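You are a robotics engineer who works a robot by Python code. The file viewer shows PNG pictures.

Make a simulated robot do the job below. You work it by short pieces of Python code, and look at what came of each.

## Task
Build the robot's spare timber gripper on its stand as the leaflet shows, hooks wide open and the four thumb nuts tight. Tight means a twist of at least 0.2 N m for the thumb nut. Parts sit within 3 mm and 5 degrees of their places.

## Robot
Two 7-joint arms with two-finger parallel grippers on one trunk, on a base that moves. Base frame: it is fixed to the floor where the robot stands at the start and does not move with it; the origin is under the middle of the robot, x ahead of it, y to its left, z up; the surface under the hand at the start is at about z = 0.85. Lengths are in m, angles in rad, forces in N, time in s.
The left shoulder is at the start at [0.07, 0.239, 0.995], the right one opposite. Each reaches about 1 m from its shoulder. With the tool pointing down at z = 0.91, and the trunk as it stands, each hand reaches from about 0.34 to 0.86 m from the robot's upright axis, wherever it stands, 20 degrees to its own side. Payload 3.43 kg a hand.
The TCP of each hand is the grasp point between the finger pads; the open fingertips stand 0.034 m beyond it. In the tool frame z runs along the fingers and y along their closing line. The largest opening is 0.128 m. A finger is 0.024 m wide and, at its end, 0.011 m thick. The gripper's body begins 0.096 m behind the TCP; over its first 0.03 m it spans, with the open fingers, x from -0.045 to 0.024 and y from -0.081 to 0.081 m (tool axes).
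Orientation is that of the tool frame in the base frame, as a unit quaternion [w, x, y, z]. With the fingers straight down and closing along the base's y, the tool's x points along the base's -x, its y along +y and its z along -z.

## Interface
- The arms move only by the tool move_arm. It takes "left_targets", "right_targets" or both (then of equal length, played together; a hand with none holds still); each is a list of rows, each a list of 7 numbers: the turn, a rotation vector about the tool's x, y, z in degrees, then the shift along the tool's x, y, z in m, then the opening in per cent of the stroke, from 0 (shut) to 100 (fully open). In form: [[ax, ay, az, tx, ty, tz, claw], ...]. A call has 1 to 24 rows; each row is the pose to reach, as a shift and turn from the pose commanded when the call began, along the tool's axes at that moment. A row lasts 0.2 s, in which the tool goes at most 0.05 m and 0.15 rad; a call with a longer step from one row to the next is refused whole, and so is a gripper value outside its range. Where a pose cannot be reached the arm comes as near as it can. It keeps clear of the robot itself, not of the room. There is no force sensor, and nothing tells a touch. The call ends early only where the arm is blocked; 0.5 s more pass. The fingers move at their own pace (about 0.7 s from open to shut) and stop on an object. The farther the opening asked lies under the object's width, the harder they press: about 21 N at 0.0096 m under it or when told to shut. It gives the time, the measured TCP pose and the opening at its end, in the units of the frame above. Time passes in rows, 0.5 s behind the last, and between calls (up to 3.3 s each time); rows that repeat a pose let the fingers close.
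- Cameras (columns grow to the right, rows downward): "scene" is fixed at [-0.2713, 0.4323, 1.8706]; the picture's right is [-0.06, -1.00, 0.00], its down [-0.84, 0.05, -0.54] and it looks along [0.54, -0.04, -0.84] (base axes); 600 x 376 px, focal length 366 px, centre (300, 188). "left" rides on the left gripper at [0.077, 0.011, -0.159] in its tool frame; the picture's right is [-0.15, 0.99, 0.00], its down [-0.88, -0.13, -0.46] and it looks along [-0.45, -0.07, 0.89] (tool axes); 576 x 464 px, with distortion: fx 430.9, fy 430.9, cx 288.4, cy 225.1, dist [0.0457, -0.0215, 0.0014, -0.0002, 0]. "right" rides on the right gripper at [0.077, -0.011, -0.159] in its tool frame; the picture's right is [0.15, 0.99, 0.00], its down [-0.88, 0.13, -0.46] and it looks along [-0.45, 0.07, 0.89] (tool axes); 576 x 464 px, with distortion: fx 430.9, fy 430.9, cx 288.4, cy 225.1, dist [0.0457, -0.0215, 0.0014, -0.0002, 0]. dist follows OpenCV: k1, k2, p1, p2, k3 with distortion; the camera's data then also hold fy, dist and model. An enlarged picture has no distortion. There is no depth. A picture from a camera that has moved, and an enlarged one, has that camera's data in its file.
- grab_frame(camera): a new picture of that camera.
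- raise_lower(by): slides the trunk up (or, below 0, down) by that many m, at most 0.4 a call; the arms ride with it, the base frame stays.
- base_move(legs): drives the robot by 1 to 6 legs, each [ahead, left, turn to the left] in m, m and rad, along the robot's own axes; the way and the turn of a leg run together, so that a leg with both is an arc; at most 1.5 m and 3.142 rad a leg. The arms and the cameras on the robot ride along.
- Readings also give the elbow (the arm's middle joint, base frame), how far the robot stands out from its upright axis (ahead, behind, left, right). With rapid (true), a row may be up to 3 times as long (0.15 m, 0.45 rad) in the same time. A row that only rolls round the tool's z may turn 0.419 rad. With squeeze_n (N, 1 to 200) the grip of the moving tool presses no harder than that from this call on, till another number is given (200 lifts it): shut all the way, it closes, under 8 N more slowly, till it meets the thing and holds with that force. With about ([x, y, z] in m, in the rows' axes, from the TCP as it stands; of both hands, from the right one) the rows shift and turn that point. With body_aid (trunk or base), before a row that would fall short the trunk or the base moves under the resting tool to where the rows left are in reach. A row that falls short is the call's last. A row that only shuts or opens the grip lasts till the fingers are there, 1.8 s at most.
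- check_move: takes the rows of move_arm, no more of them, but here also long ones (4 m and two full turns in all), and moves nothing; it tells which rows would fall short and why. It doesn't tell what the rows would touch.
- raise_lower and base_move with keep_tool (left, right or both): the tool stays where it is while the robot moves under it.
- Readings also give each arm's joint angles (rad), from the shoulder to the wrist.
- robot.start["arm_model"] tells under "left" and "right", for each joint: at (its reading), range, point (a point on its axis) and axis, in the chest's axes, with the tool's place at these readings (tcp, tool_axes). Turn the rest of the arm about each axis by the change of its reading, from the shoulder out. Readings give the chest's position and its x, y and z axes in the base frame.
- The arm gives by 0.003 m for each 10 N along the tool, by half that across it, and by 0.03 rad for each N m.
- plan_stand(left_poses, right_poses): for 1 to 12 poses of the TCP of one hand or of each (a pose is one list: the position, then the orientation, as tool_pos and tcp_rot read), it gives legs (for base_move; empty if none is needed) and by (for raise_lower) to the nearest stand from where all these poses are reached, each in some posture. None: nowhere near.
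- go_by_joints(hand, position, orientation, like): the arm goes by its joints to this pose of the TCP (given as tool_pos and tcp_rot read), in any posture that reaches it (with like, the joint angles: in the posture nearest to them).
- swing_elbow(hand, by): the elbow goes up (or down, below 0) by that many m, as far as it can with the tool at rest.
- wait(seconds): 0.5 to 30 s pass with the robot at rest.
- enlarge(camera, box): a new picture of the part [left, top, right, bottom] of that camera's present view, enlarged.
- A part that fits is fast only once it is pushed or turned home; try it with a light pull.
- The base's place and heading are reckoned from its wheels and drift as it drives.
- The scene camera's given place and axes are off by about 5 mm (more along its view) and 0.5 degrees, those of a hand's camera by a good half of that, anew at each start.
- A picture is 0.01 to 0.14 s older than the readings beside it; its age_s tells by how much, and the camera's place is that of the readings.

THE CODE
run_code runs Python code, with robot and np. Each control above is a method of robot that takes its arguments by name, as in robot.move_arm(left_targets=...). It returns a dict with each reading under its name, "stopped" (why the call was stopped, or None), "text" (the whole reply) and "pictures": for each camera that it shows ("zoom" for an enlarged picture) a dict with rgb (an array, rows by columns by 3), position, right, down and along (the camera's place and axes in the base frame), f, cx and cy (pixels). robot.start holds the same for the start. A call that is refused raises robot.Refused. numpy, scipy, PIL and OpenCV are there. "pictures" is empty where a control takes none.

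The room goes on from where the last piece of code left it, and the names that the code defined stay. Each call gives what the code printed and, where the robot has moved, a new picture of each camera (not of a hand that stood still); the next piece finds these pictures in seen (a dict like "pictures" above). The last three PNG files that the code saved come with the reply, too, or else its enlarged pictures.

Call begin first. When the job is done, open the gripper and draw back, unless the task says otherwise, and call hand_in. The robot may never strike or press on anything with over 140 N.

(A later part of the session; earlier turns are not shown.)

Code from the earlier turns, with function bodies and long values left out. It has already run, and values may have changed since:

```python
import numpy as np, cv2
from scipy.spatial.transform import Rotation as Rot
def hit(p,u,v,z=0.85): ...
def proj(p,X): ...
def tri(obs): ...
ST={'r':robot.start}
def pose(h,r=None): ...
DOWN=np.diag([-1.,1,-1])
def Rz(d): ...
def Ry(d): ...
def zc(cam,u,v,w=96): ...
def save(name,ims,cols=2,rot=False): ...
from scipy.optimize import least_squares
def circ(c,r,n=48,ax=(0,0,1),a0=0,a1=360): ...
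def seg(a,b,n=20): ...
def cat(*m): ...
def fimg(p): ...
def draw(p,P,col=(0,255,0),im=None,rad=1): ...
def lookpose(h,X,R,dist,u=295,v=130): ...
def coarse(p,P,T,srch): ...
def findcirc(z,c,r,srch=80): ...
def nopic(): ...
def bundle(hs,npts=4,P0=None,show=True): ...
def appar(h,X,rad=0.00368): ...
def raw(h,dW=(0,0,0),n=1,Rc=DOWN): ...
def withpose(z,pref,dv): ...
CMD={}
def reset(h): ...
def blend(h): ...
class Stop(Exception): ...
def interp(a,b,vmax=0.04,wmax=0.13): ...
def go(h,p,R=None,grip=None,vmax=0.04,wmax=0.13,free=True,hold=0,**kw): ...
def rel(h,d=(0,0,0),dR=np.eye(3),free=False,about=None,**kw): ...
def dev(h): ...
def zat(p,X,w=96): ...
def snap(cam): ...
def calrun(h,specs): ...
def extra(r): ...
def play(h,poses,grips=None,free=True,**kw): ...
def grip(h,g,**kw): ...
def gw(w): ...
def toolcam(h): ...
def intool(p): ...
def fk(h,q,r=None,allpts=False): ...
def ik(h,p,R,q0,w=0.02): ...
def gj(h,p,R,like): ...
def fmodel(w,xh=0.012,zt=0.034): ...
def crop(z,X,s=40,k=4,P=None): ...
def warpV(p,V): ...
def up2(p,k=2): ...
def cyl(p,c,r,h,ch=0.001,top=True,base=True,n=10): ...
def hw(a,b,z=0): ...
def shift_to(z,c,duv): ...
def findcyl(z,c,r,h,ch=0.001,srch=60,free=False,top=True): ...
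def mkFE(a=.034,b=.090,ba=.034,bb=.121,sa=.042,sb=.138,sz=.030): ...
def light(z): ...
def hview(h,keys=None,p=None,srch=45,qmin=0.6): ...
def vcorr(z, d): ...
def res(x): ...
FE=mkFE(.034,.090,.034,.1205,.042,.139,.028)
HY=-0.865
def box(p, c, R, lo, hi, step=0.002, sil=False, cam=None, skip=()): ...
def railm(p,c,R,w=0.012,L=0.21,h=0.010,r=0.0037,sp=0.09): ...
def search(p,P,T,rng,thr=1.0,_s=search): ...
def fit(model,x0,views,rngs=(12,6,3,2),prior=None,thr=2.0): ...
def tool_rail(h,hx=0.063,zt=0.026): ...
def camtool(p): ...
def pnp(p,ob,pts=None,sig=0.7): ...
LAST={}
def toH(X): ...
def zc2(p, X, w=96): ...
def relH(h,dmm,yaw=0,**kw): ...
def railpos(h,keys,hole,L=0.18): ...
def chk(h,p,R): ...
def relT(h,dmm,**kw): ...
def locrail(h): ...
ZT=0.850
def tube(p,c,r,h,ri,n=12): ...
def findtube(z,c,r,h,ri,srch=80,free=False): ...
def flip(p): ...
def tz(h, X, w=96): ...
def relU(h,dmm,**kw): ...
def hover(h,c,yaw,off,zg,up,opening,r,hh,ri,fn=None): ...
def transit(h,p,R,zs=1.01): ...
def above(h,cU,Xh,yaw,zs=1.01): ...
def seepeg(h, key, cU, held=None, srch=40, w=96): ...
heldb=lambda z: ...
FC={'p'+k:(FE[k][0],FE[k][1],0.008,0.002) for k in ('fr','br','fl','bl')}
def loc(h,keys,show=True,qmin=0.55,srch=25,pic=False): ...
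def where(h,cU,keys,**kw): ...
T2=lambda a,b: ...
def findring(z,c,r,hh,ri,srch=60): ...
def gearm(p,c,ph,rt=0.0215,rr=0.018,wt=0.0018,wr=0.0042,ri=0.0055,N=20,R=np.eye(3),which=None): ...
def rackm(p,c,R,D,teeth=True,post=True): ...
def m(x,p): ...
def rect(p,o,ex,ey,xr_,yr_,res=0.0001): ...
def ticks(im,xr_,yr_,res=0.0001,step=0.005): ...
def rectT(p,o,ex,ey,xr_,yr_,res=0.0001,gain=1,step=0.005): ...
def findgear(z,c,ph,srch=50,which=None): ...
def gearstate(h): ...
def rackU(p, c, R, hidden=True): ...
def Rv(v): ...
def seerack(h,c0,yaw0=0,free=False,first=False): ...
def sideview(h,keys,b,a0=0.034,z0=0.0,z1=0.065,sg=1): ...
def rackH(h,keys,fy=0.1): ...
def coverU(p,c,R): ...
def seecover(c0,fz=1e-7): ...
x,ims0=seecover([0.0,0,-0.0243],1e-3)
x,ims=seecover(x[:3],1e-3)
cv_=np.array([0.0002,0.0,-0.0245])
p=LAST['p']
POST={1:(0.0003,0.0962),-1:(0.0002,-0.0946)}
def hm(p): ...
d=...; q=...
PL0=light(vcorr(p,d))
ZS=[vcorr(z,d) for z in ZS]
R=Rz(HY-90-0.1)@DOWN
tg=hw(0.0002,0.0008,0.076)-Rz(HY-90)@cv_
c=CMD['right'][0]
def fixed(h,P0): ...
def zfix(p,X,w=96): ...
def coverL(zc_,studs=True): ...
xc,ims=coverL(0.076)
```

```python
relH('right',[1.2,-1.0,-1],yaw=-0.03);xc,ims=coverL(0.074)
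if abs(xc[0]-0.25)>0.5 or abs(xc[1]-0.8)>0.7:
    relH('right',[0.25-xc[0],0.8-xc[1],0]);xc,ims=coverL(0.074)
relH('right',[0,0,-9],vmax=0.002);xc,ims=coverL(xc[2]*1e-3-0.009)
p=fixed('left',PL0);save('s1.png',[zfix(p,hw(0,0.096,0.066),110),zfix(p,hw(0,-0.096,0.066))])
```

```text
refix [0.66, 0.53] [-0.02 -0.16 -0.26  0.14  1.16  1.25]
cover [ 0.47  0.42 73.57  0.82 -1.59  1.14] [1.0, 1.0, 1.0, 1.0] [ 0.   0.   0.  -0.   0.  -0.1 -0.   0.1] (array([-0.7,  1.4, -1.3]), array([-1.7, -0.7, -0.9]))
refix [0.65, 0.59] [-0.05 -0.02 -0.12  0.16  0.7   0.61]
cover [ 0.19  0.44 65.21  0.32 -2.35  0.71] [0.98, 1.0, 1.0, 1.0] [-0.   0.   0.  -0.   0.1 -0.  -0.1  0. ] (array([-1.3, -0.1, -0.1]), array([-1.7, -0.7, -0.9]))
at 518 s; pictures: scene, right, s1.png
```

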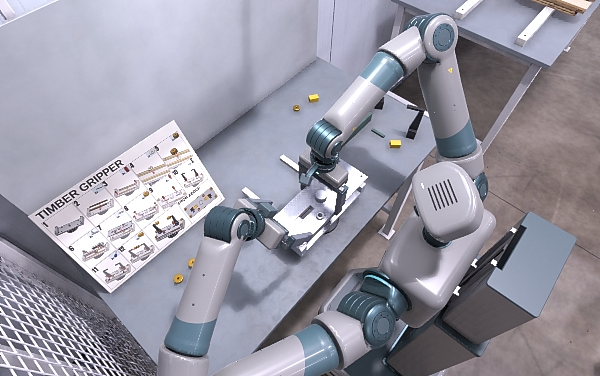

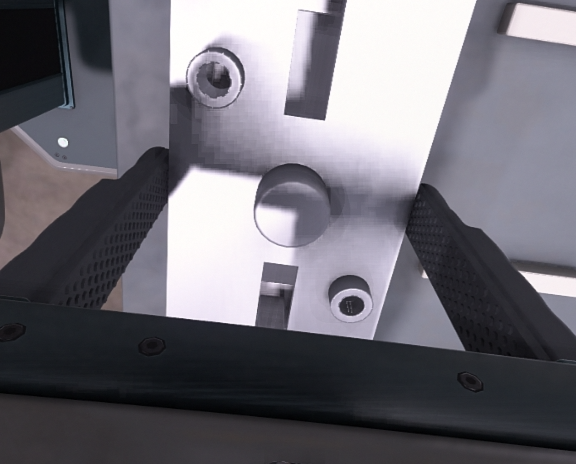

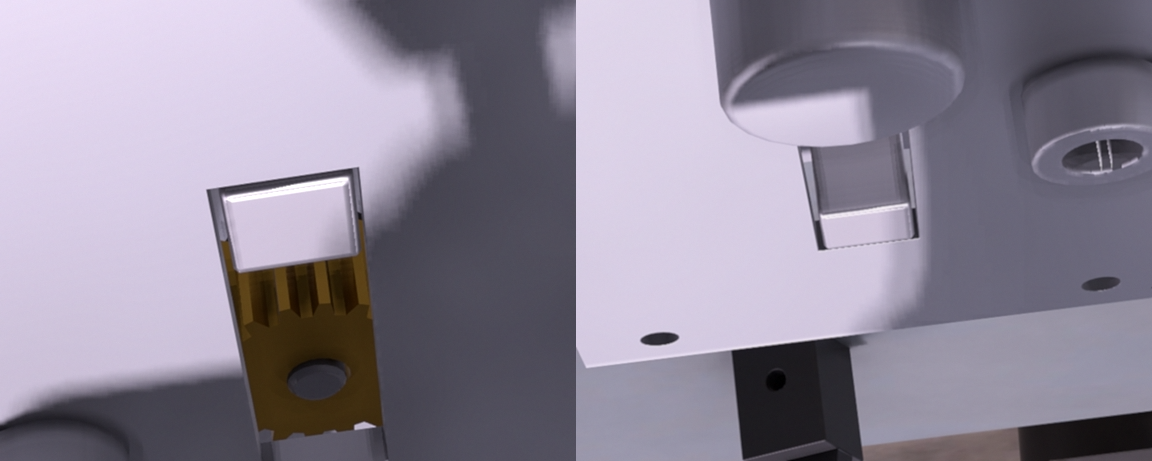

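```python
relH('right',[-0.1,-0.2,-13],vmax=0.003);xc,ims=coverL(0.052,studs=False)
assert np.hypot(xc[0],xc[1])<1.2 and xc[2]<54
relH('right',[0,0,-8],vmax=0.002);xc,ims=coverL(xc[2]*1e-3-0.008,studs=False)
assert xc[2]<46
relH('right',[0,0,-11.5],vmax=0.003);xc,ims=coverL(0.034,studs=False)
p=fixed('left',PL0);save('s1.png',[zfix(p,hw(0,0.139,0.03),220),zfix(p,hw(0,-0.12,0.04),120)])
```

```text
cover [-0.09  0.64 53.06  0.39 -3.38 -0.21] [1.0, 1.0, 1.0, 1.0] [-0.  -0.   0.   0.   0.   0.1 -0.  -0.1] (array([-0.3,  1.3,  1.7]), array([-1.7, -0.7, -0.9]))
cover [-0.17  0.32 44.39  0.07 -3.42 -0.16] [1.0, 1.0, 1.0, 0.98] [ 0.  0.  0. -0.  0. -0. -0.  0.] (array([ 0.4,  1.6, -0. ]), array([-1.7, -0.7, -0.9]))
cover [-0.06  0.5  33.9  -0.   -0.    0.14] [0.44, 0.79, 0.92, 0.38] [-0.  0. -0.  0. -0. -0.  0. -0.] (array([-1.8,  1.3,  0.9]), array([-2.4,  1.2, -0.9]))
at 522 s; pictures: scene, right, s1.png
```

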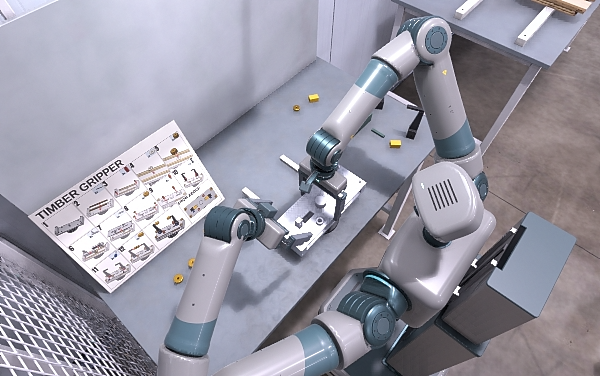

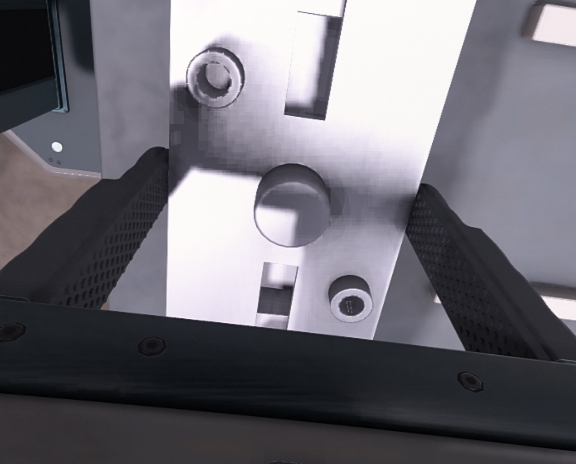

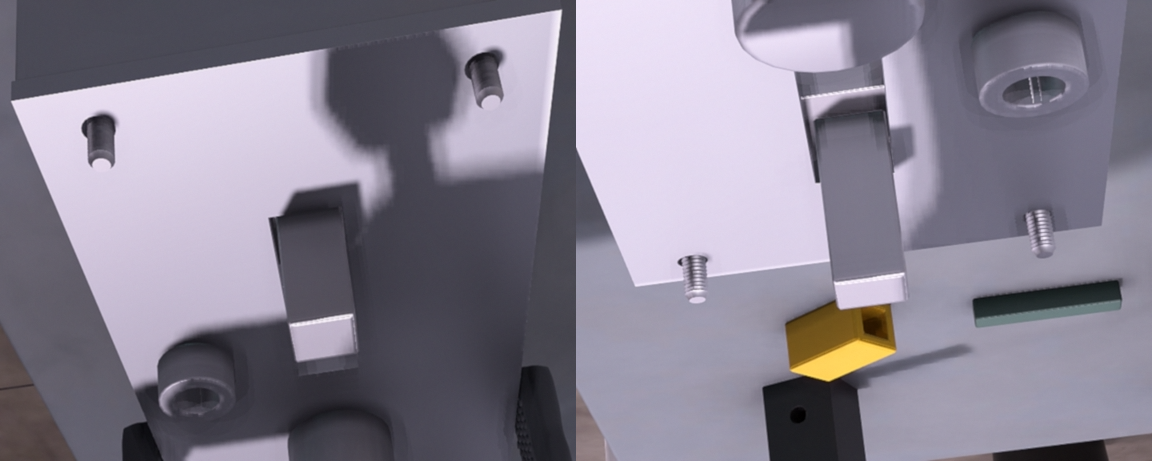

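```python
relH('right',[0,0,-1]);relH('right',[0,0,1.5]);grip('right',100);relH('right',[0,0,70],vmax=0.02)
go('right',[0.55,-0.25,1.08],Rz(-60)@DOWN)
go('left',[0.52,0.30,1.06],Rz(-45)@DOWN)
X=np.array([0.64,0.36,0.856]);R=Ry(-35)@DOWN;pp=lookpose('left',X,R,0.27,v=130);print(pp);go('left',pp,R);p=snap('left')
NU=[np.array(v) for v in ([0.659,0.307,ZT],[0.612,0.404,ZT],[0.607,0.459,ZT])]
zs=[zat(p,n+[0,0,0.006]) for n in NU];save('s1.png',zs[:2])
```

```text
[0.5888 0.3546 0.9449]
at 531 s; pictures: scene, right, left, s1.png
```

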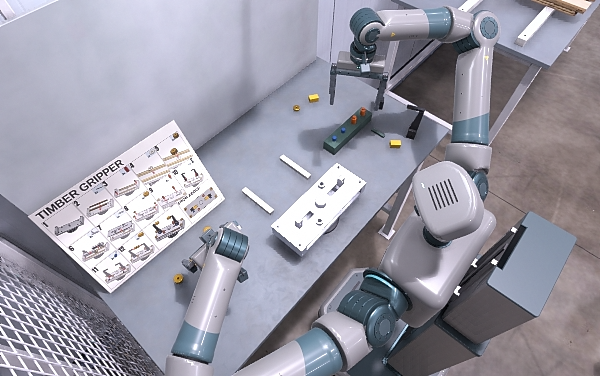

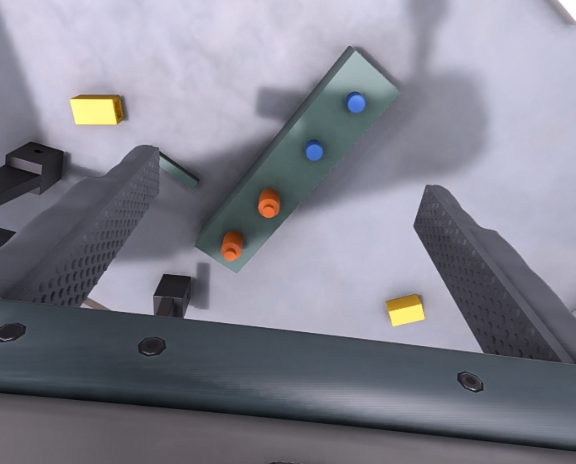

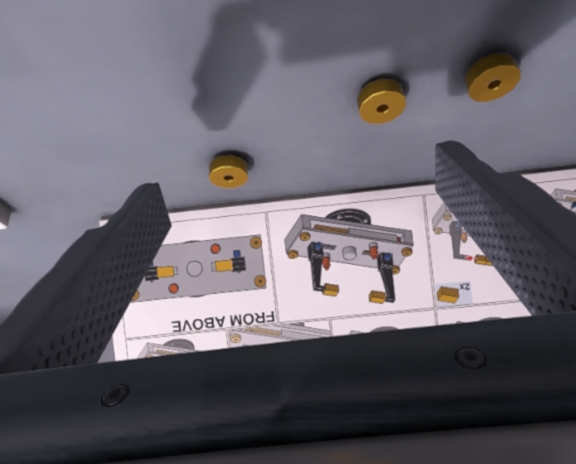

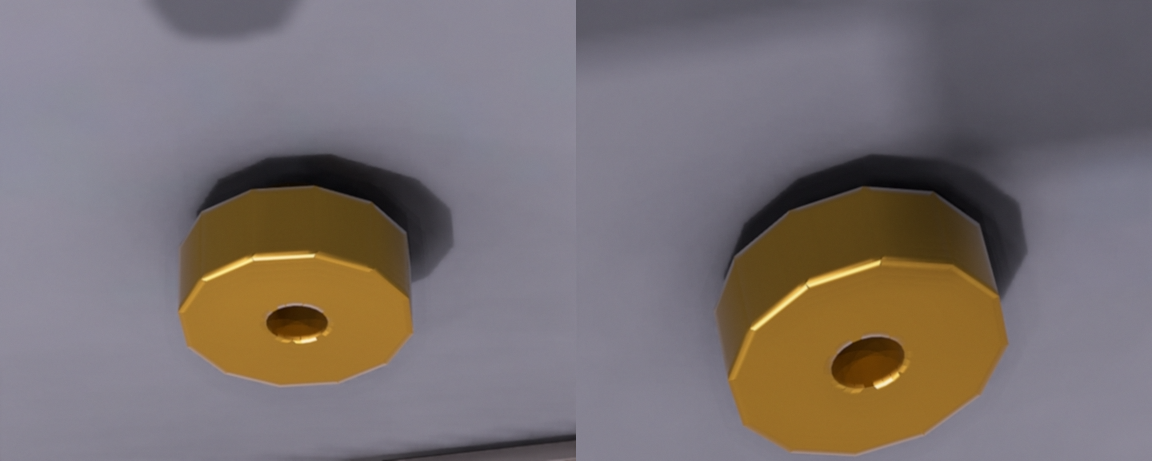

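```python
def nutm(p,c,ph,Rr=0.013,th=0.009,ri=0.0035,side=True,R=np.eye(3)):
    c=np.array(c,float);V=[c+R@Rz(ph+30*k)@[Rr,0,0] for k in range(13)];m=[]
    for k in range(12):
        t=np.linspace(0.2,0.8,4)[:,None];d=V[k+1]-V[k];P=V[k]+d*t;T=np.tile(d/np.linalg.norm(d),(4,1));nrm=R@Rz(ph+30*k+15)@[1,0,0]
        front=nrm@(p['position']-P[1])>0
        m.append((P-(R[:,2]*th if front else 0),T))
    if ri: m.append(circ(c,ri,16,ax=R[:,2]))
    return cat(*m)
def findnut(z,c,srch=50,ph0=None,D=None):
    D=D or ND;c=np.array(c,float);best=None
    for ph in (np.arange(0,30,5.) if ph0 is None else [ph0]):
        d,s=coarse(z,*nutm(z,c,ph,*D),srch)
        if best is None or s>best[1]: best=(d,s,ph)
    c2=shift_to(z,c,best[0]);m=lambda x,p:nutm(p,[x[0],x[1],c[2]],x[2],*D)
    x,q=fit(m,[c2[0],c2[1],best[2]],[z],rngs=(8,5,3,2),prior=[1,1,30]);return np.array([x[0],x[1],c[2]]),x[2]%30,q,draw(z,m(x,z)[0])
X=np.array([0.635,0.36,0.856]);R=Ry(8)@DOWN;go('left',lookpose('left',X,R,0.27,v=110),R);p2=snap('left')
zs2=[zat(p2,n+[0,0,0.012]) for n in NU]
ND=(0.0133,0.009,0.0035)
out=[findnut(z,n+[0,0,0.013],90) for z,n in zip(zs2,NU)];print([o[:3] for o in out])
for i,uv in ((0,(297,323)),(1,(292,362))): print(tri([(zs[i],*uv),(zs2[i],*proj(zs2[i],out[i][0])[0])]))
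c=hit(zs[0],297,323,0.863);x,q=fit(lambda x,p:nutm(p,[x[0],x[1],0.863],x[2],x[3],x[4],x[5]),[c[0],c[1],out[0][1],*ND],[zs[0]],rngs=(15,8,5,3,2));print(x,q)
save('s1.png',[out[0][3],draw(zs[0],nutm(zs[0],[x[0],x[1],0.863],*x[2:])[0])])
```

```text
[(array([0.667 , 0.3059, 0.863 ]), np.float64(3.1648617148575364), (0.88, 0.45)), (array([0.6199, 0.4046, 0.863 ]), np.float64(28.84989569549095), (0.51, 0.2)), (array([0.6152, 0.4622, 0.863 ]), np.float64(2.2775676612519127), (0.79, 0.38))]
(array([0.667 , 0.3061, 0.8628]), [1.8828770903429954, 1.9842405475441396])
(array([0.62  , 0.404 , 0.8644]), [4.720474378883116, 4.678456450969255])
[0.6662 0.3065 7.4077 0.013  0.0086 0.0032] (0.09, 0.84)
at 533 s; pictures: scene, left, s1.png
```

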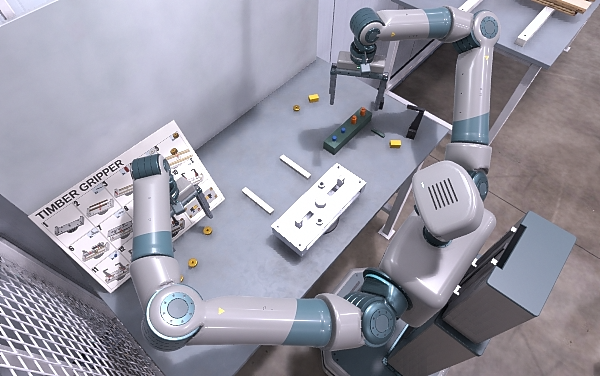

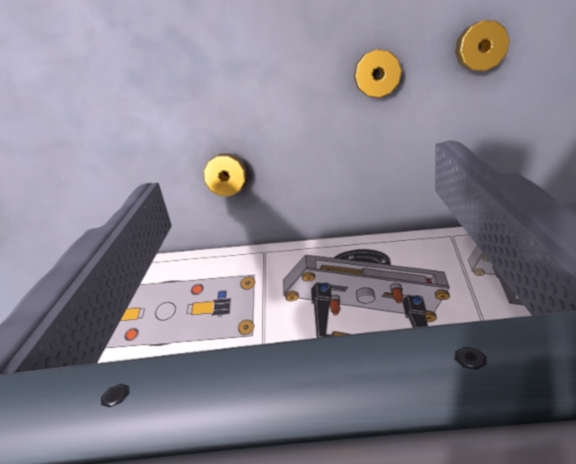

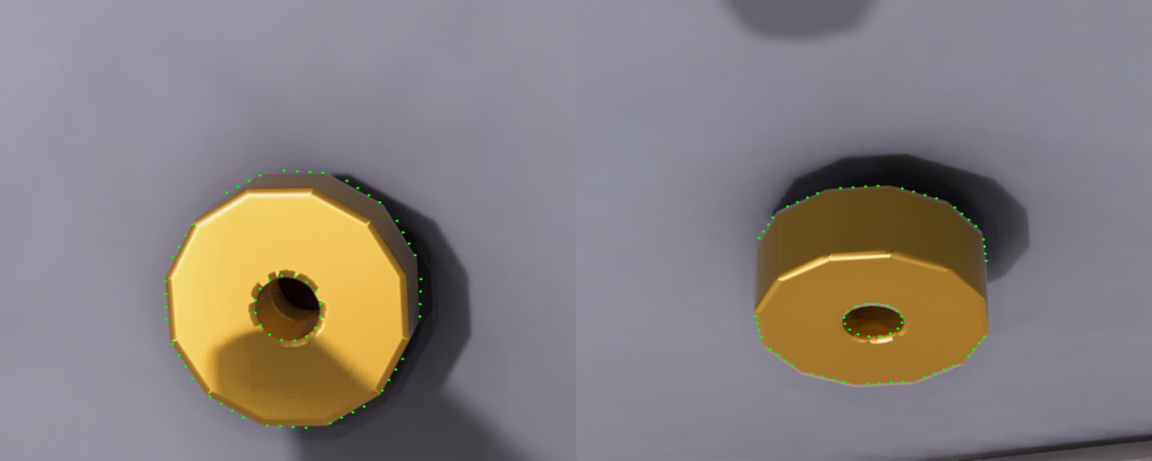

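```python
ND=(0.0129,0.0087,0.0032)
out=[findnut(z,n+[0,0,0.013],90) for z,n in zip(zs2,NU)];print([o[:3] for o in out]);NU=[o[0] for o in out];NPH=[o[1] for o in out]
go('left',[0.55,0.36,1.08],DOWN)
CV=np.array([0.,0.0005,0.0]);STUD={'sfr':(-.042,-.139),'sbr':(.042,-.139),'sfl':(-.042,.139),'sbl':(.042,.139)}
for k,v in STUD.items(): FE[k]=(v[0],v[1],0.034,0.0029,0.010);FC['t'+k]=(v[0],v[1],0.044,0.0019)
VV=[]
for yaw,tilt in ((0,12),(-180,5),(0,-15)):
    R=Rz(yaw)@Ry(tilt)@DOWN;pp=lookpose('right',hw(0,0,0.034),R,0.36,v=95);assert pp[2]>1.04
    if yaw==-180 or len(VV)==2: go('right',pp+[0,0,0.02],Rz(-90)@DOWN)
    go('right',pp,R);t,Rt=loc('right',['t'+k for k in STUD]+list(STUD),qmin=0.5);p=LAST['p']
    VV.append([zc2(p,hw(*X),110) for X in [(-.045,-.135,.034),(.045,-.135,.034),(-.045,.135,.034),(.045,.135,.034),(0,.085,.05),(0,-.085,.05),(-.03,.05,.04),(.03,-.05,.04)]])
ex,ey=Rz(HY)[:,0],Rz(HY)[:,1]
save('s1.png',[rectT(VV[i][j],hw(0,0,zz),ey,ex,(b-0.016,b+0.016),(a-0.016,a+0.016)) for i in (0,1,2) for j,a,b,zz in ((6,-.038,.05,.046),(7,.038,-.05,.046),(4,0,.096,.066),(5,0,-.095,.066))],cols=4)
```

```text
[(array([0.6669, 0.3063, 0.863 ]), np.float64(7.361065222713068), (0.56, 0.55)), (array([0.6208, 0.4055, 0.863 ]), np.float64(3.971208372255674), (0.89, 0.28)), (array([0.6156, 0.4627, 0.863 ]), np.float64(3.041813100903626), (0.68, 0.48))]
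loc [('sbr', 0.72), ('sfl', 0.85), ('sbl', 0.82), ('tsbr', 1.0), ('tsfl', 1.0), ('tsbl', 1.0)] res [-0.5 -0.1  0.4  0.1  0.6 -0.1  0.3  0.1 -0.6  0.2 -0.2 -0.2] d [-0.1  0.2  0.2 -0.4 -0.5  0.7]
loc [('sfr', 0.74), ('sbr', 0.72), ('sfl', 0.79), ('tsfr', 1.0), ('tsbr', 1.0), ('tsfl', 1.0)] res [ 0.4 -0.1  0.8  0.1 -0.5  0.2 -0.2 -0.1 -0.8  0.1  0.3 -0.2] d [ 0.  -0.2  1.4 -0.3  0.3  0.4]
loc [('sfr', 0.68), ('sbr', 0.62), ('sfl', 0.66), ('sbl', 0.9), ('tsfr', 1.0), ('tsbr', 1.0), ('tsfl', 1.0), ('tsbl', 1.0)] res [-0.3  0.6 -0.1 -0.1  0.2  0.3  0.2  0.4  0.2 -0.2  0.2 -0.4 -0.4 -0.4 -0.  -0.2] d [ 0.6 -0.4 -0.4  1.  -1.   0.7]
at 550 s; pictures: scene, right, left, s1.png
```

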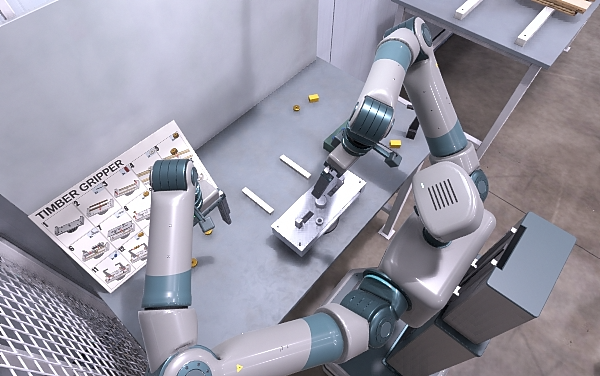

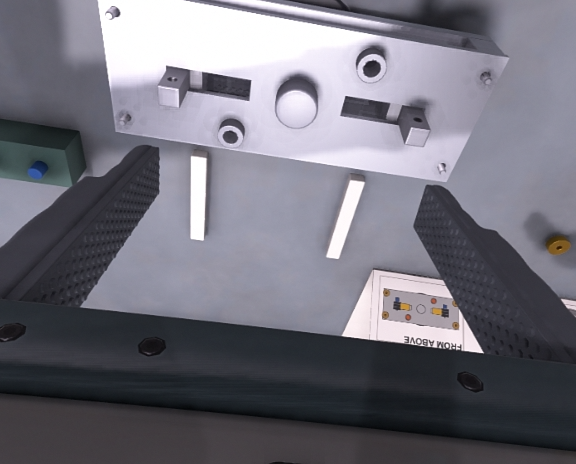

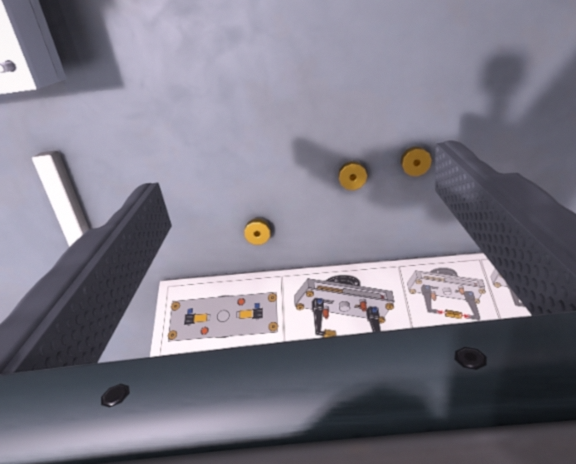

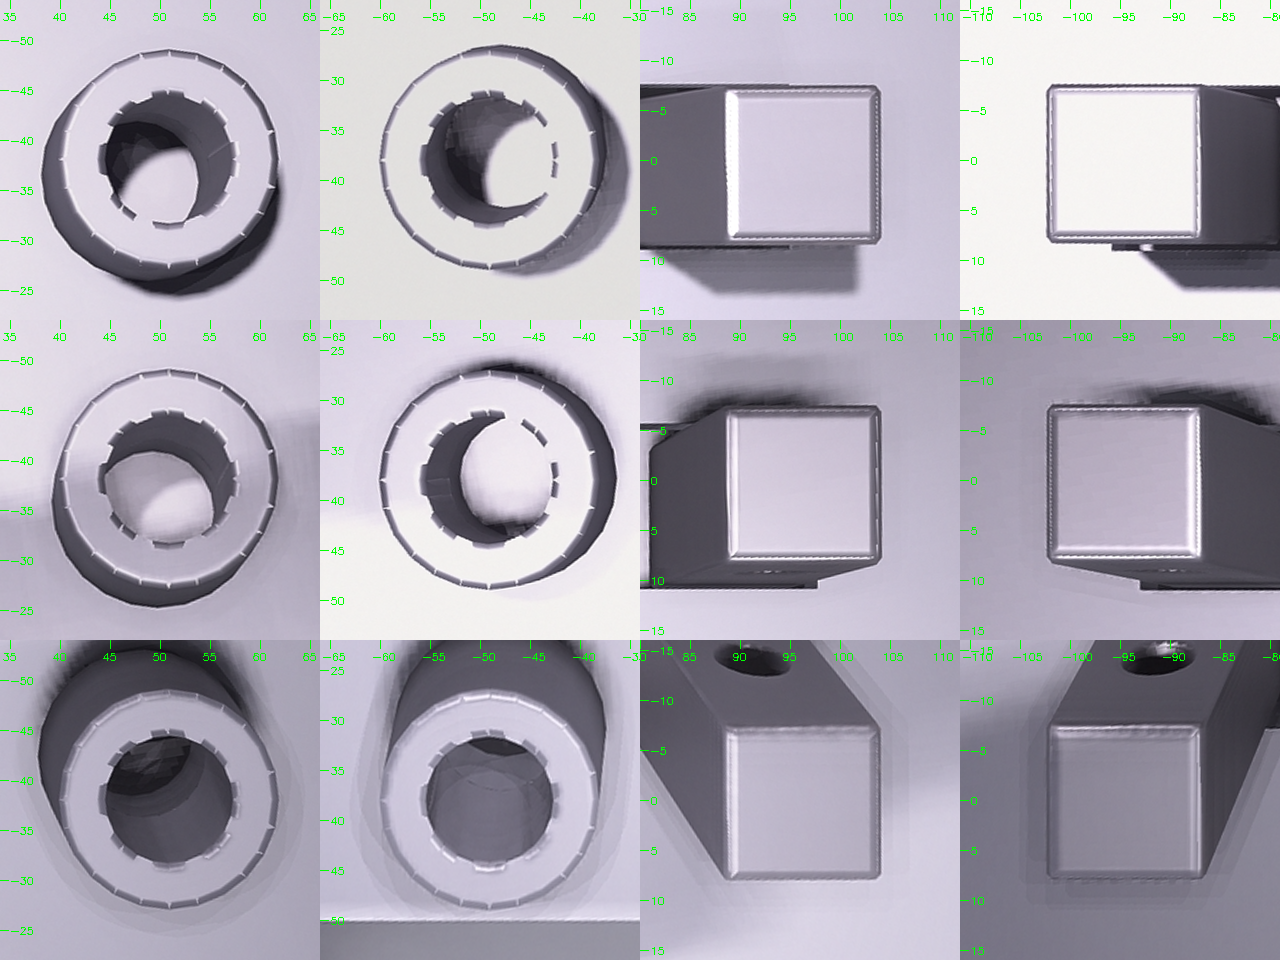

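```python
go('right',[0.52,-0.30,1.10],Rz(-60)@DOWN)
FC['kfl']=(-0.0381,0.0508,0.046,0.0108);FC['kbr']=(0.038,-0.0491,0.046,0.0108);POST={1:(0.0004,0.0962),-1:(0.00035,-0.0946)}
def picknut(h,n,yaw0,ph):
    yaw=yaw0+((ph+15-yaw0+15)%30-15);R=Rz(yaw)@DOWN
    transit(h,np.array([n[0],n[1],0.95]),R,1.03);go(h,[n[0],n[1],0.887+0.02],R,grip=gw(0.042),vmax=0.02)
    c0=np.array([0,0,0.863-0.907]);c,ph2,q,im=findnut(tz(h,c0),c0,60);print('hover',c*1e3,ph2,q)
    assert np.hypot(*c[:2])<0.005 and q[1]>0.3
    relU(h,[c[0]*1e3,c[1]*1e3,0]);rel(h,[0,0,-0.02],Rz(ph2-15),vmax=0.01);print(grip(h,0),dev(h));zt=0.863-0.5*(CMD[h][0][2]+pose(h)[0][2])
    rel(h,[0,0,0.03],vmax=0.012)
    c0=np.array([0,0,zt]);c,ph2,q,im2=findnut(tz(h,c0),c0,25,15);print('held',c*1e3,ph2,q,ST['r']['stands out'])
    return c,[im,im2]
cn,ims=picknut('left',NU[0],0,NPH[0]);save('s1.png',ims)
```

```text
hover [  1.0099  -0.077  -44.    ] 15.404719602258073 (0.48, 0.55)
0.024 (array([ 0.8, -0.5, -0.3]), array([0.8, 1.6, 1. ]))
held [ -0.4472  -0.1957 -23.8374] 15.75190167726622 (0.8, 0.53) [0.651, 0.299, 0.612, 0.637]
at 559 s; pictures: scene, right, left, s1.png
```

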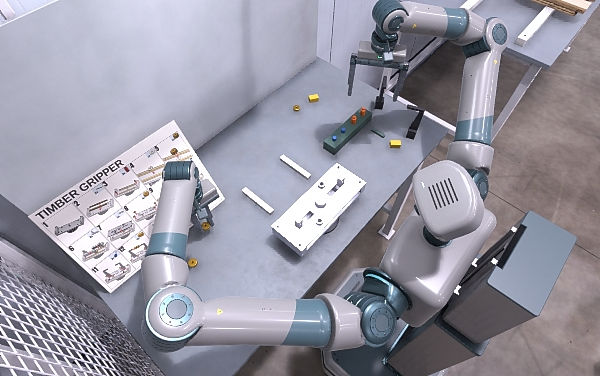

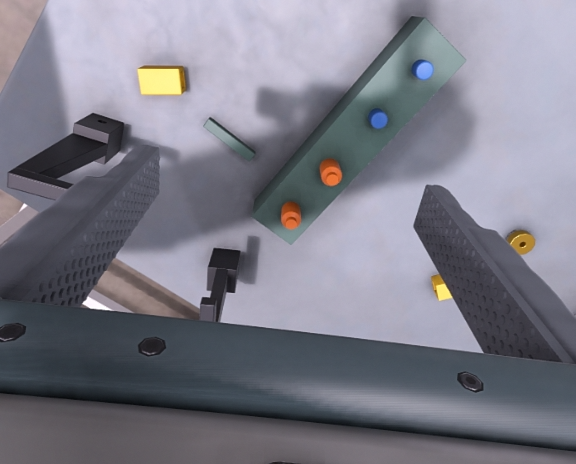

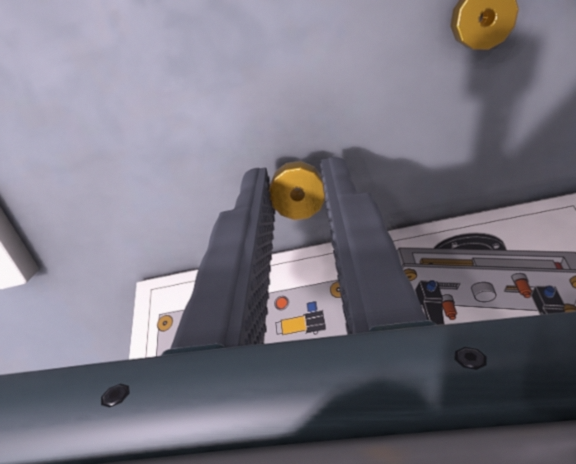

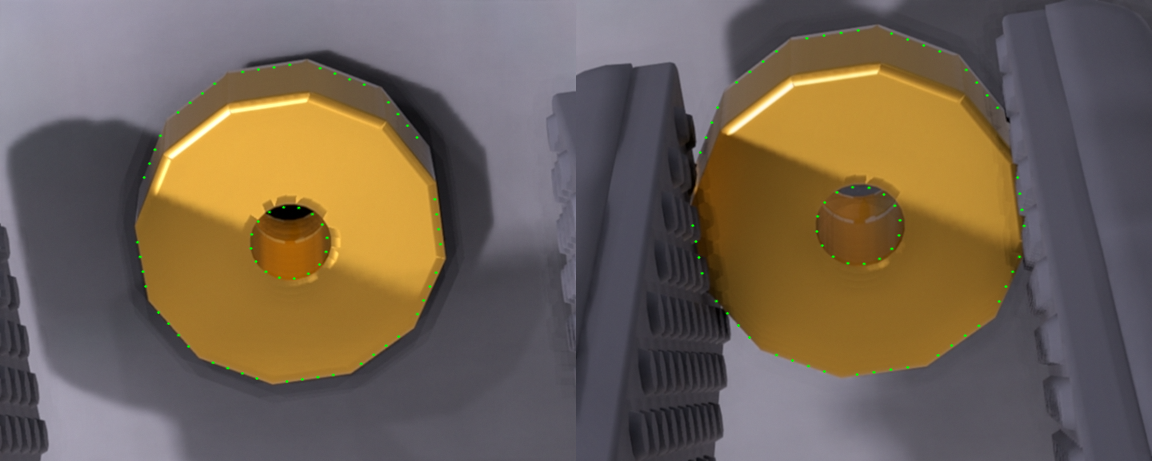

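```python
ND=(0.013,0.0092,0.0033);NUTS={}
CVB=0.0008
def topm(p):
    W_=lambda a,b,z=0.034:hw(a,b+CVB,z);m=[]
    for s in (1,-1):
        m+=[seg(W_(s*.058,-.15),W_(s*.058,.15),150),seg(W_(-.058,s*.15),W_(.058,s*.15),60)]
    for k,v in STUD.items():
        if k not in NUTS: m.append(circ(hw(v[0],v[1],.044),0.0019,20))
    for k in ('kfl','kbr'): m.append(circ(hw(*FC[k][:3]),0.0108,30))
    return cat(*m)
def locE(h,pts,model=None,rngs=(14,8,4,2),w=110,pic=False):
    model=model or topm;p=snap(h);ZS=[]
    for X in pts:
        X=hw(*X);u,v=proj(p,X)[0]
        if 10<u<566 and 5<v<320 and (X-p['position'])@p['along']>0.05: ZS.append(zat(p,X,w))
    P0,T0=model(p)
    mm=lambda x,pp:((P0-p['position']-x[:3])@Rot.from_rotvec(x[3:]).as_matrix()+p['position'],T0)
    d,q=fit(mm,np.zeros(6),ZS,rngs=rngs,prior=[.0005]*3+[.0015]*3);LAST.update(p=vcorr(p,d),d=d,ims=[draw(z,mm(d,z)[0]) for z in ZS] if pic else [])
    print('locE',len(ZS),np.round(d*1e3,1),q);return camtool(LAST['p'])
def nutpts(k):
    a,b=STUD[k];sa,sb=np.sign(a),np.sign(b)
    return [(sa*.058,sb*.105,.034),(sa*.058,sb*.15,.034),(sa*.01,sb*.15,.034),(-sa*.048,sb*.142,.04)]
def whereE(h,cU,pts,**kw):
    t,Rt=locE(h,pts,**kw);X=toH(t+Rt@DOWN@cU)*1e3;print('part at',np.round(X,2),dev(h));return X
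cb=cn+[0,0,-0.013]
c=CMD['left'][0];go('left',[0.56,0.26,1.03],Rz(50)@DOWN)
above('left',cb,hw(*STUD['sbl'],0.047),110,1.02);print(ST['r']["left joints allow a turn about the tool's z of"],ST['r']['left_joint angles'])
X=whereE('left',cb,nutpts('sbl'),pic=True);save('s1.png',LAST['ims'])
```

```text
[6.283, -0.175] [2.731, 0.585, -2.304, 2.208, 2.388, -1.194, 3.011]
locE 4 [-1.1  0.  -0.5  2.  -2.2 -0.7] (0.08, 0.51)
part at [ 40.27 139.55  46.94] (array([-0.1, -0.1, -0.6]), array([ 0. ,  0. , -2.9]))
at 565 s; pictures: scene, left, s1.png
```

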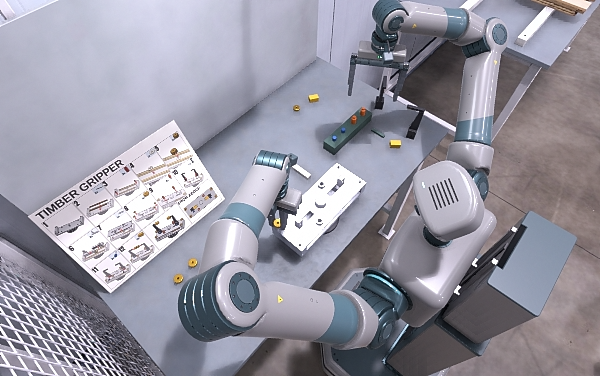

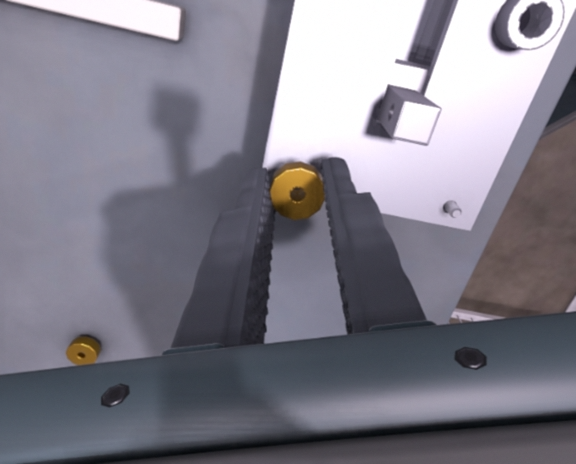

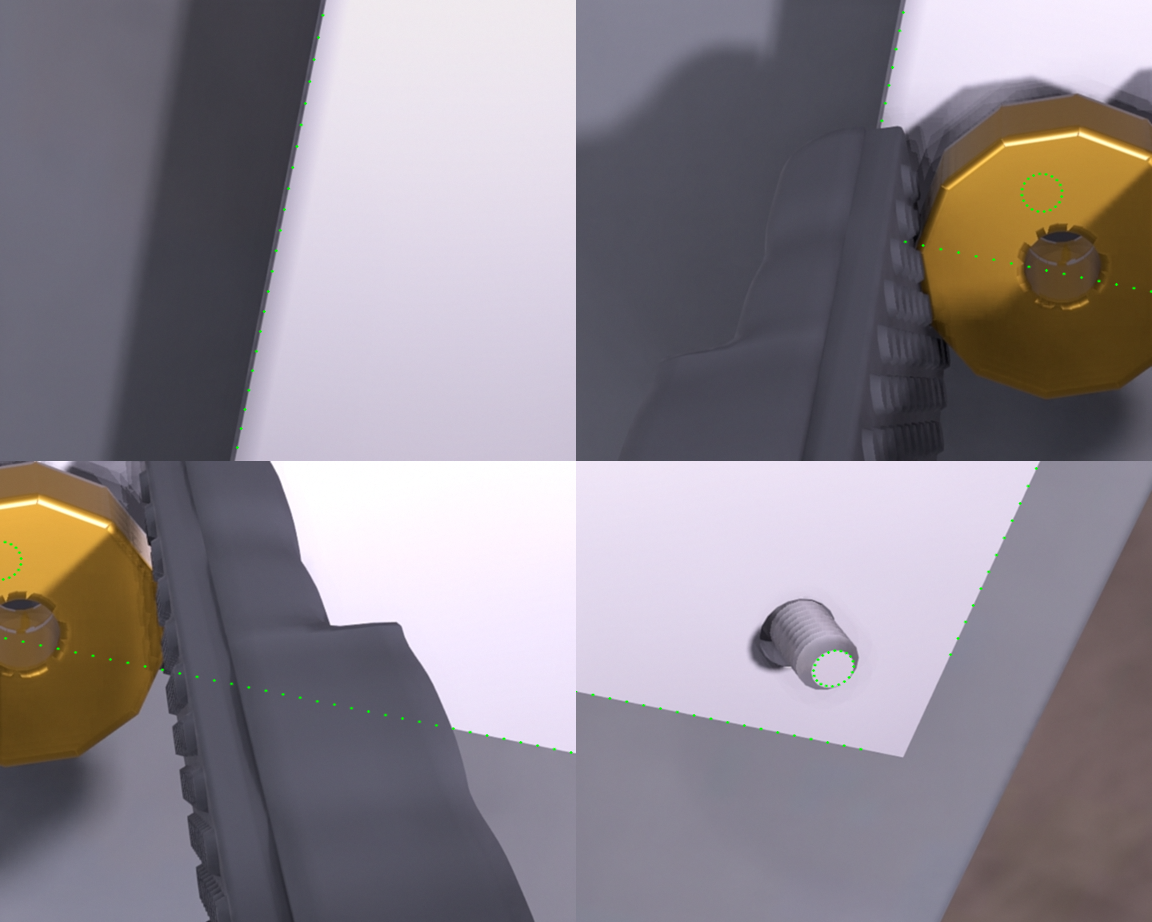

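```python
def align(h,cU,tgt,pts,tol=0.35,n=4,dz=0,**kw):
    for i in range(n):
        X=whereE(h,cU,pts,**kw);e=np.array(tgt[:2])*1e3-X[:2]
        if np.linalg.norm(e)<tol: break
        if i<n-1: relH(h,[e[0]*0.85,e[1]*0.85,dz])
    return X
relH('left',[1.7,-0.5,-0.5],yaw=-10)
X=align('left',cb,STUD['sbl'],nutpts('sbl'))
for k in range(3):
    relH('left',[0,0,-2]);X=whereE('left',cb,nutpts('sbl'))
c0=cn.copy();c,ph2,q,im2=findnut(tz('left',c0),c0,25,15);print('held',c*1e3,ph2,q);save('s1.png',[im2])
```

```text
locE 4 [-0.5  1.3 -0.5  0.9 -0.5 -0.7] (0.17, 0.55)
part at [ 42.4  139.29  46.33] (array([-0. ,  0.5,  1.2]), array([4.5, 0.1, 3.7]))
locE 4 [-1.2  1.4 -0.2  0.2 -3.4 -1. ] (0.15, 0.57)
part at [ 42.37 139.42  46.43] (array([0.3, 0.9, 1.1]), array([1.8, 0.9, 3.7]))
locE 4 [-1.   1.4 -0.4  0.4 -2.4 -1.1] (0.15, 0.55)
part at [ 42.28 139.33  46.42] (array([0.6, 1.2, 1.2]), array([1.8, 0.9, 3.7]))
locE 4 [-0.5  0.2 -0.9  6.6 -0.  -0.9] (0.13, 0.55)
part at [ 41.94 138.89  46.37] (array([-0.1,  1.4,  0.7]), array([1.8, 0.9, 3.7]))
locE 4 [-0.8 -0.2 -0.2  1.6 -0.1 -0.5] (0.2, 0.56)
part at [ 41.49 138.36  44.38] (array([-0.7,  2.5,  0.9]), array([4.5, 0.1, 3.7]))
locE 4 [-0.9 -0.1  0.2  4.5 -0.2 -0.6] (0.1, 0.55)
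part at [ 41.87 138.77  42.4 ] (array([-0.9,  1.8,  0.7]), array([4.5, 0.1, 3.7]))
locE 4 [-0.2  0.4 -0.3  4.2 -1.1 -1.3] (0.14, 0.6)
part at [ 41.77 138.79  40.67] (array([0.3, 0.7, 1.1]), array([4.5, 0.1, 3.7]))
held [ -0.484   -0.0474 -23.8374] 15.62481185300114 (0.39, 0.77)
at 569 s; pictures: scene, left, s1.png
```

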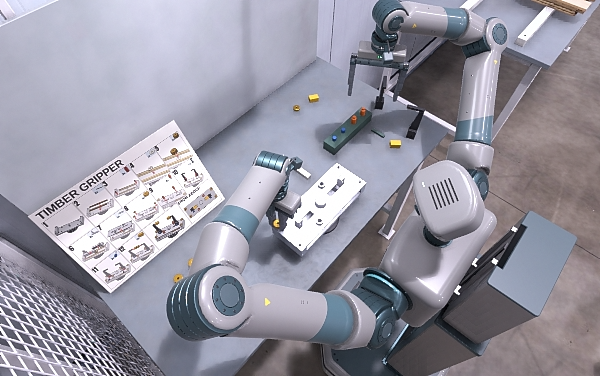

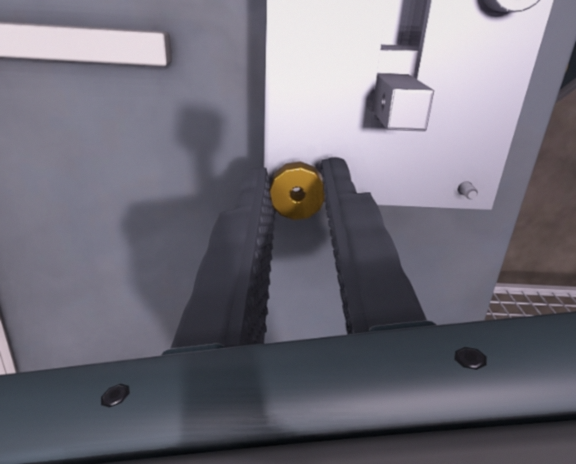

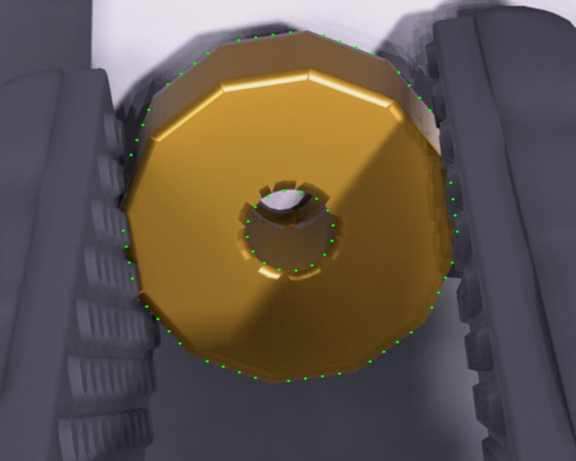

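```python
for k in range(3):
    relH('left',[0,0,-1]);X=whereE('left',cb,nutpts('sbl'))
c,ph2,q,im2=findnut(tz('left',c0),c0,25,15);print('held',c*1e3,ph2,q);nopic()
```

```text
locE 4 [ -3.4  -0.5   3.   -0.4 -12.7  -6.1] (0.23, 0.4)
part at [ 43.3  137.    43.14] (array([-0.3, -0.5, -0.2]), array([ 5.4, -1.7,  3.7]))
locE 4 [-0.3  0.5 -1.1  4.1 -0.7  0.1] (0.19, 0.58)
part at [ 42.41 138.83  38.89] (array([-0.5,  0.6,  0.5]), array([ 5.4, -1.7,  1.8]))
locE 4 [-0.3  0.3 -1.3  5.4 -0.5  0.1] (0.15, 0.55)
part at [ 42.42 138.83  38.86] (array([-0.5,  0.6,  1.5]), array([ 5.4, -1.7,  1.8]))
held [ -0.1924  -0.0462 -23.8374] 24.023652435808675 (0.47, 0.67)
at 570 s; pictures: scene
```

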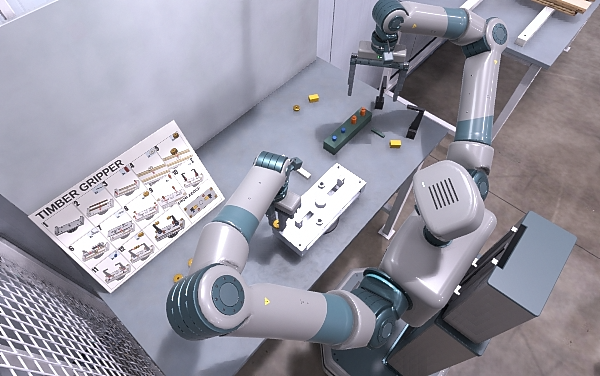

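```python
c,ph2,q,im2=findnut(tz('left',c0),c0,25);print('held',c*1e3,ph2,q,ST['r']['left_grip_width'])
save('s1.png',[im2,zc('scene',277,224,50)])
```

```text
held [ -0.1974  -0.0503 -23.8374] 24.07392374615683 (0.4, 0.72) 0.0235
at 570 s; pictures: s1.png
```

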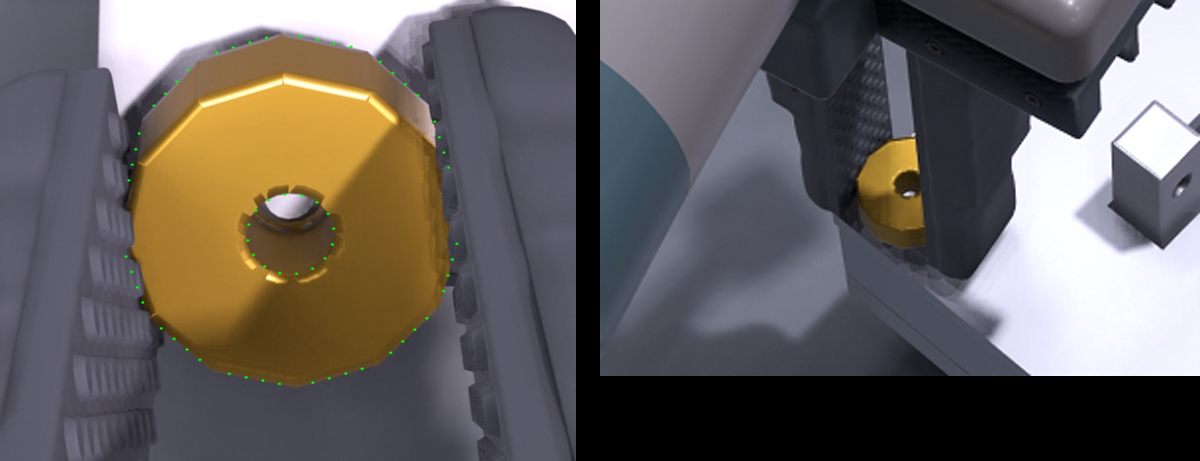

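```python
def roll(h,deg,step=18,dz=0,g=None):
    # turn about the tool's own axis; deg<0 is clockwise from above
    p,R=CMD[h];n=int(np.ceil(abs(deg)/step));P=[(p+[0,0,dz*k/n],R@Rz(-deg*k/n)) for k in range(1,n+1)]
    for i in range(0,n,8): r=play(h,P[i:i+8],None if g is None else [g]*len(P[i:i+8]),free=False)
    return r
for k in range(4):
    r=roll('left',-80,step=8,dz=-0.00022);print(dev('left'),r['left_joint angles'][6],r['left_grip_width'])
X=whereE('left',cb,nutpts('sbl'))
c,ph2,q,im2=findnut(tz('left',c0),c0,25);print('held',c*1e3,ph2,q);save('s1.png',[im2])
```

```text
(array([-0.5,  0.7,  1.4]), array([ 3.5, -2.8,  1.9])) 1.695 0.0235
(array([0.7, 1.9, 0.3]), array([-0.7, -5.6,  3.4])) 0.412 0.0235
(array([0.7, 1.9, 0.3]), array([ 1.7, -6.1,  1.2])) -0.895 0.0235
(array([0.8, 1.8, 0.2]), array([ 1.5, -1.4,  5. ])) -2.248 0.0235
locE 4 [-0.   0.   0.2  5.4  0.1 -0.3] (0.15, 0.45)
part at [ 42.55 138.89  37.99] (array([0.8, 1.8, 0.2]), array([ 1.5, -1.4,  5. ]))
held [ -0.0849  -0.0407 -23.8374] 23.927857267059835 (0.38, 0.7)
at 582 s; pictures: scene, left, s1.png
```

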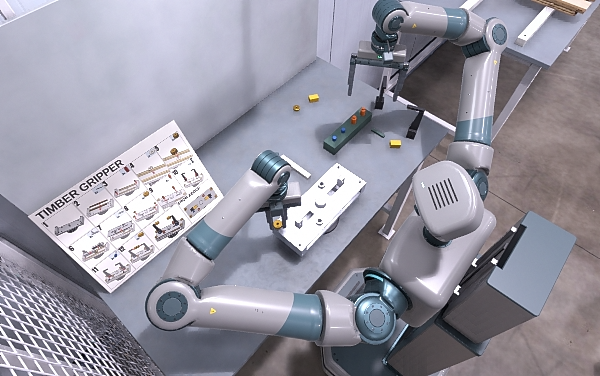

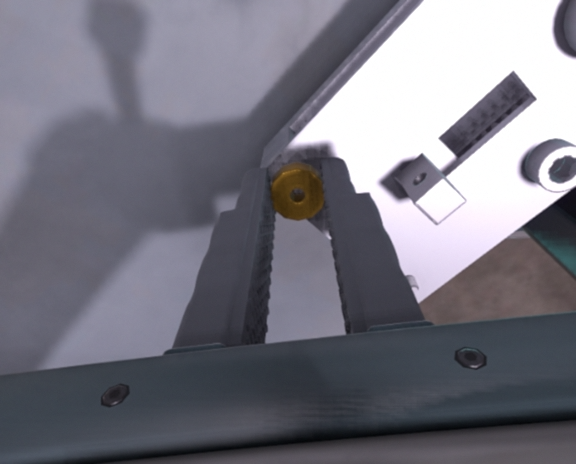

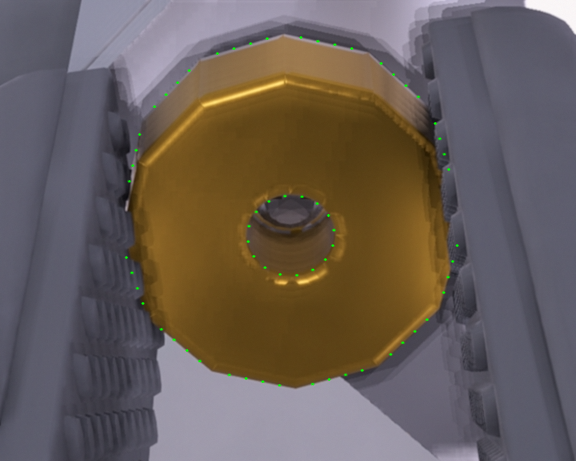

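```python
def nutph(h,cn):
    c,ph,q,im=findnut(tz(h,cn),cn,25);return c,ph,q,im
def rewind(h,deg,ph=None):
    grip(h,gw(0.037));roll(h,deg,step=22);
    c,ph,q,im=nutph(h,cn);print(' open: nut',np.round(c[:2]*1e3,2),round(ph,1),q,ST['r'][h+'_joint angles'][6])
    if q[1]>0.4 and (np.hypot(*c[:2])>0.0006 or abs(ph-15)>3): rel(h,CMD[h][1]@DOWN@np.array([c[0],c[1],0])*0.8,Rz(ph-15))
    grip(h,0)
def stroke(h,deg,chunk=55,thr=11):
    out=[];done=0
    while done<deg-1e-6:
        d=min(chunk,deg-done);roll(h,-d,step=8,dz=-0.001*d/360);done+=d;a,b=dev(h);out.append((int(done),float(a[2]),float(b[2])))
        if b[2]>thr: break
    c,ph,q,im=nutph(h,cn);print(out,'phase',round(ph,1),q,'w',ST['r'][h+'_grip_width']);return done,b[2],ph
rewind('left',309)
for k in range(3):
    done,tw,ph=stroke('left',330,110)
    X=whereE('left',cb,nutpts('sbl'))
    if done<330: break
    rewind('left',330)
nopic()
```

```text
open: nut [ 1.85 -0.72] 14.8 (0.51, 0.53) 2.735
[(110, -1.4, -2.0), (220, -1.4, -0.7), (330, -0.2, 0.4)] phase 9.0 (0.38, 0.64) w 0.0235
locE 4 [-1.2 -0.6 -0.5  4.3 -0.6 -0.4] (0.12, 0.55)
part at [ 42.55 138.84  35.66] (array([-0.5, -1. , -0.2]), array([-0.4, -2.8,  0.4]))
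 open: nut [-0.63 -0.94] 9.4 (0.5, 0.41) 2.688
[(110, 0.3, -3.4), (220, -0.5, -1.5), (330, 0.3, 1.2)] phase 22.1 (0.53, 0.45) w 0.0233
locE 4 [-0.4 -3.2  1.9 12.4  0.1 -5.6] (0.47, 0.34)
part at [ 44.21 137.37  37.42] (array([-0.4,  0.4,  0.3]), array([2.2, 3.9, 1.2]))
 open: nut [0.47 0.07] 22.2 (0.52, 0.48) 2.569
[(110, -0.5, -2.4), (220, -0.6, -0.9), (330, 0.1, -0.5)] phase 16.0 (0.34, 0.62) w 0.0249
locE 4 [-1.9 -1.2 -0.1 11.5 -5.5 -0.9] (0.22, 0.6)
part at [ 42.32 139.02  34.23] (array([-0.5, -0.1,  0.1]), array([ 0.4,  2.8, -0.5]))
 open: nut [-0.54 -0.28] 16.0 (0.75, 0.44) 2.686
at 641 s; pictures: scene, left
```

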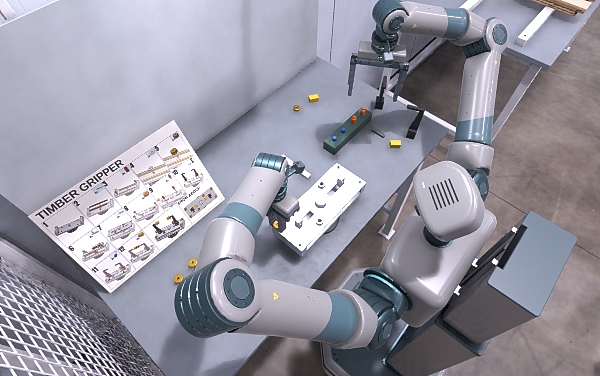

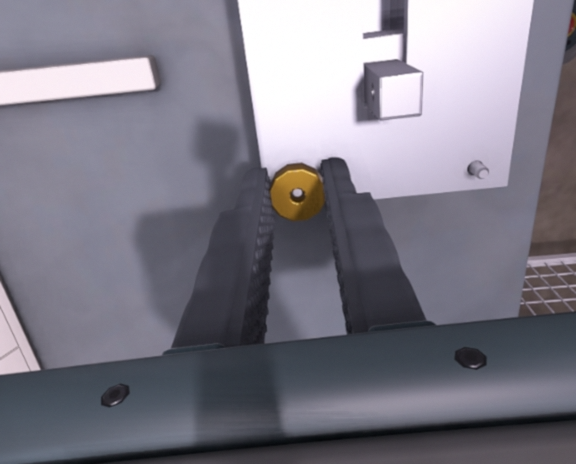

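```python
def stroke(h,deg,chunk=55,thr=9):
    out=[];done=0
    while done<deg-1e-6:
        d=min(chunk,deg-done);roll(h,-d,step=8,dz=-0.001*d/360);done+=d;a,b=dev(h)
        c,ph,q,im=nutph(h,cn) if chunk<60 else (0,0,0,0);out.append((int(done),float(a[2]),float(b[2]),round(float(ph),1)))
        if b[2]>thr: break
    print(out,'w',ST['r'][h+'_grip_width']);return done,b[2],ph
done,tw,ph=stroke('left',330,55)
if done>=330:
    rewind('left',330);done,tw,ph=stroke('left',300,20)
c,ph,q,im=nutph('left',cn);save('s1.png',[im])
```

```text
[(55, 0.3, -1.2, 9.2), (110, 0.4, 5.0, 8.5), (165, 0.4, 5.4, 9.0), (220, 0.5, 10.2, 7.8)] w 0.0233
at 649 s; pictures: scene, left, s1.png
```

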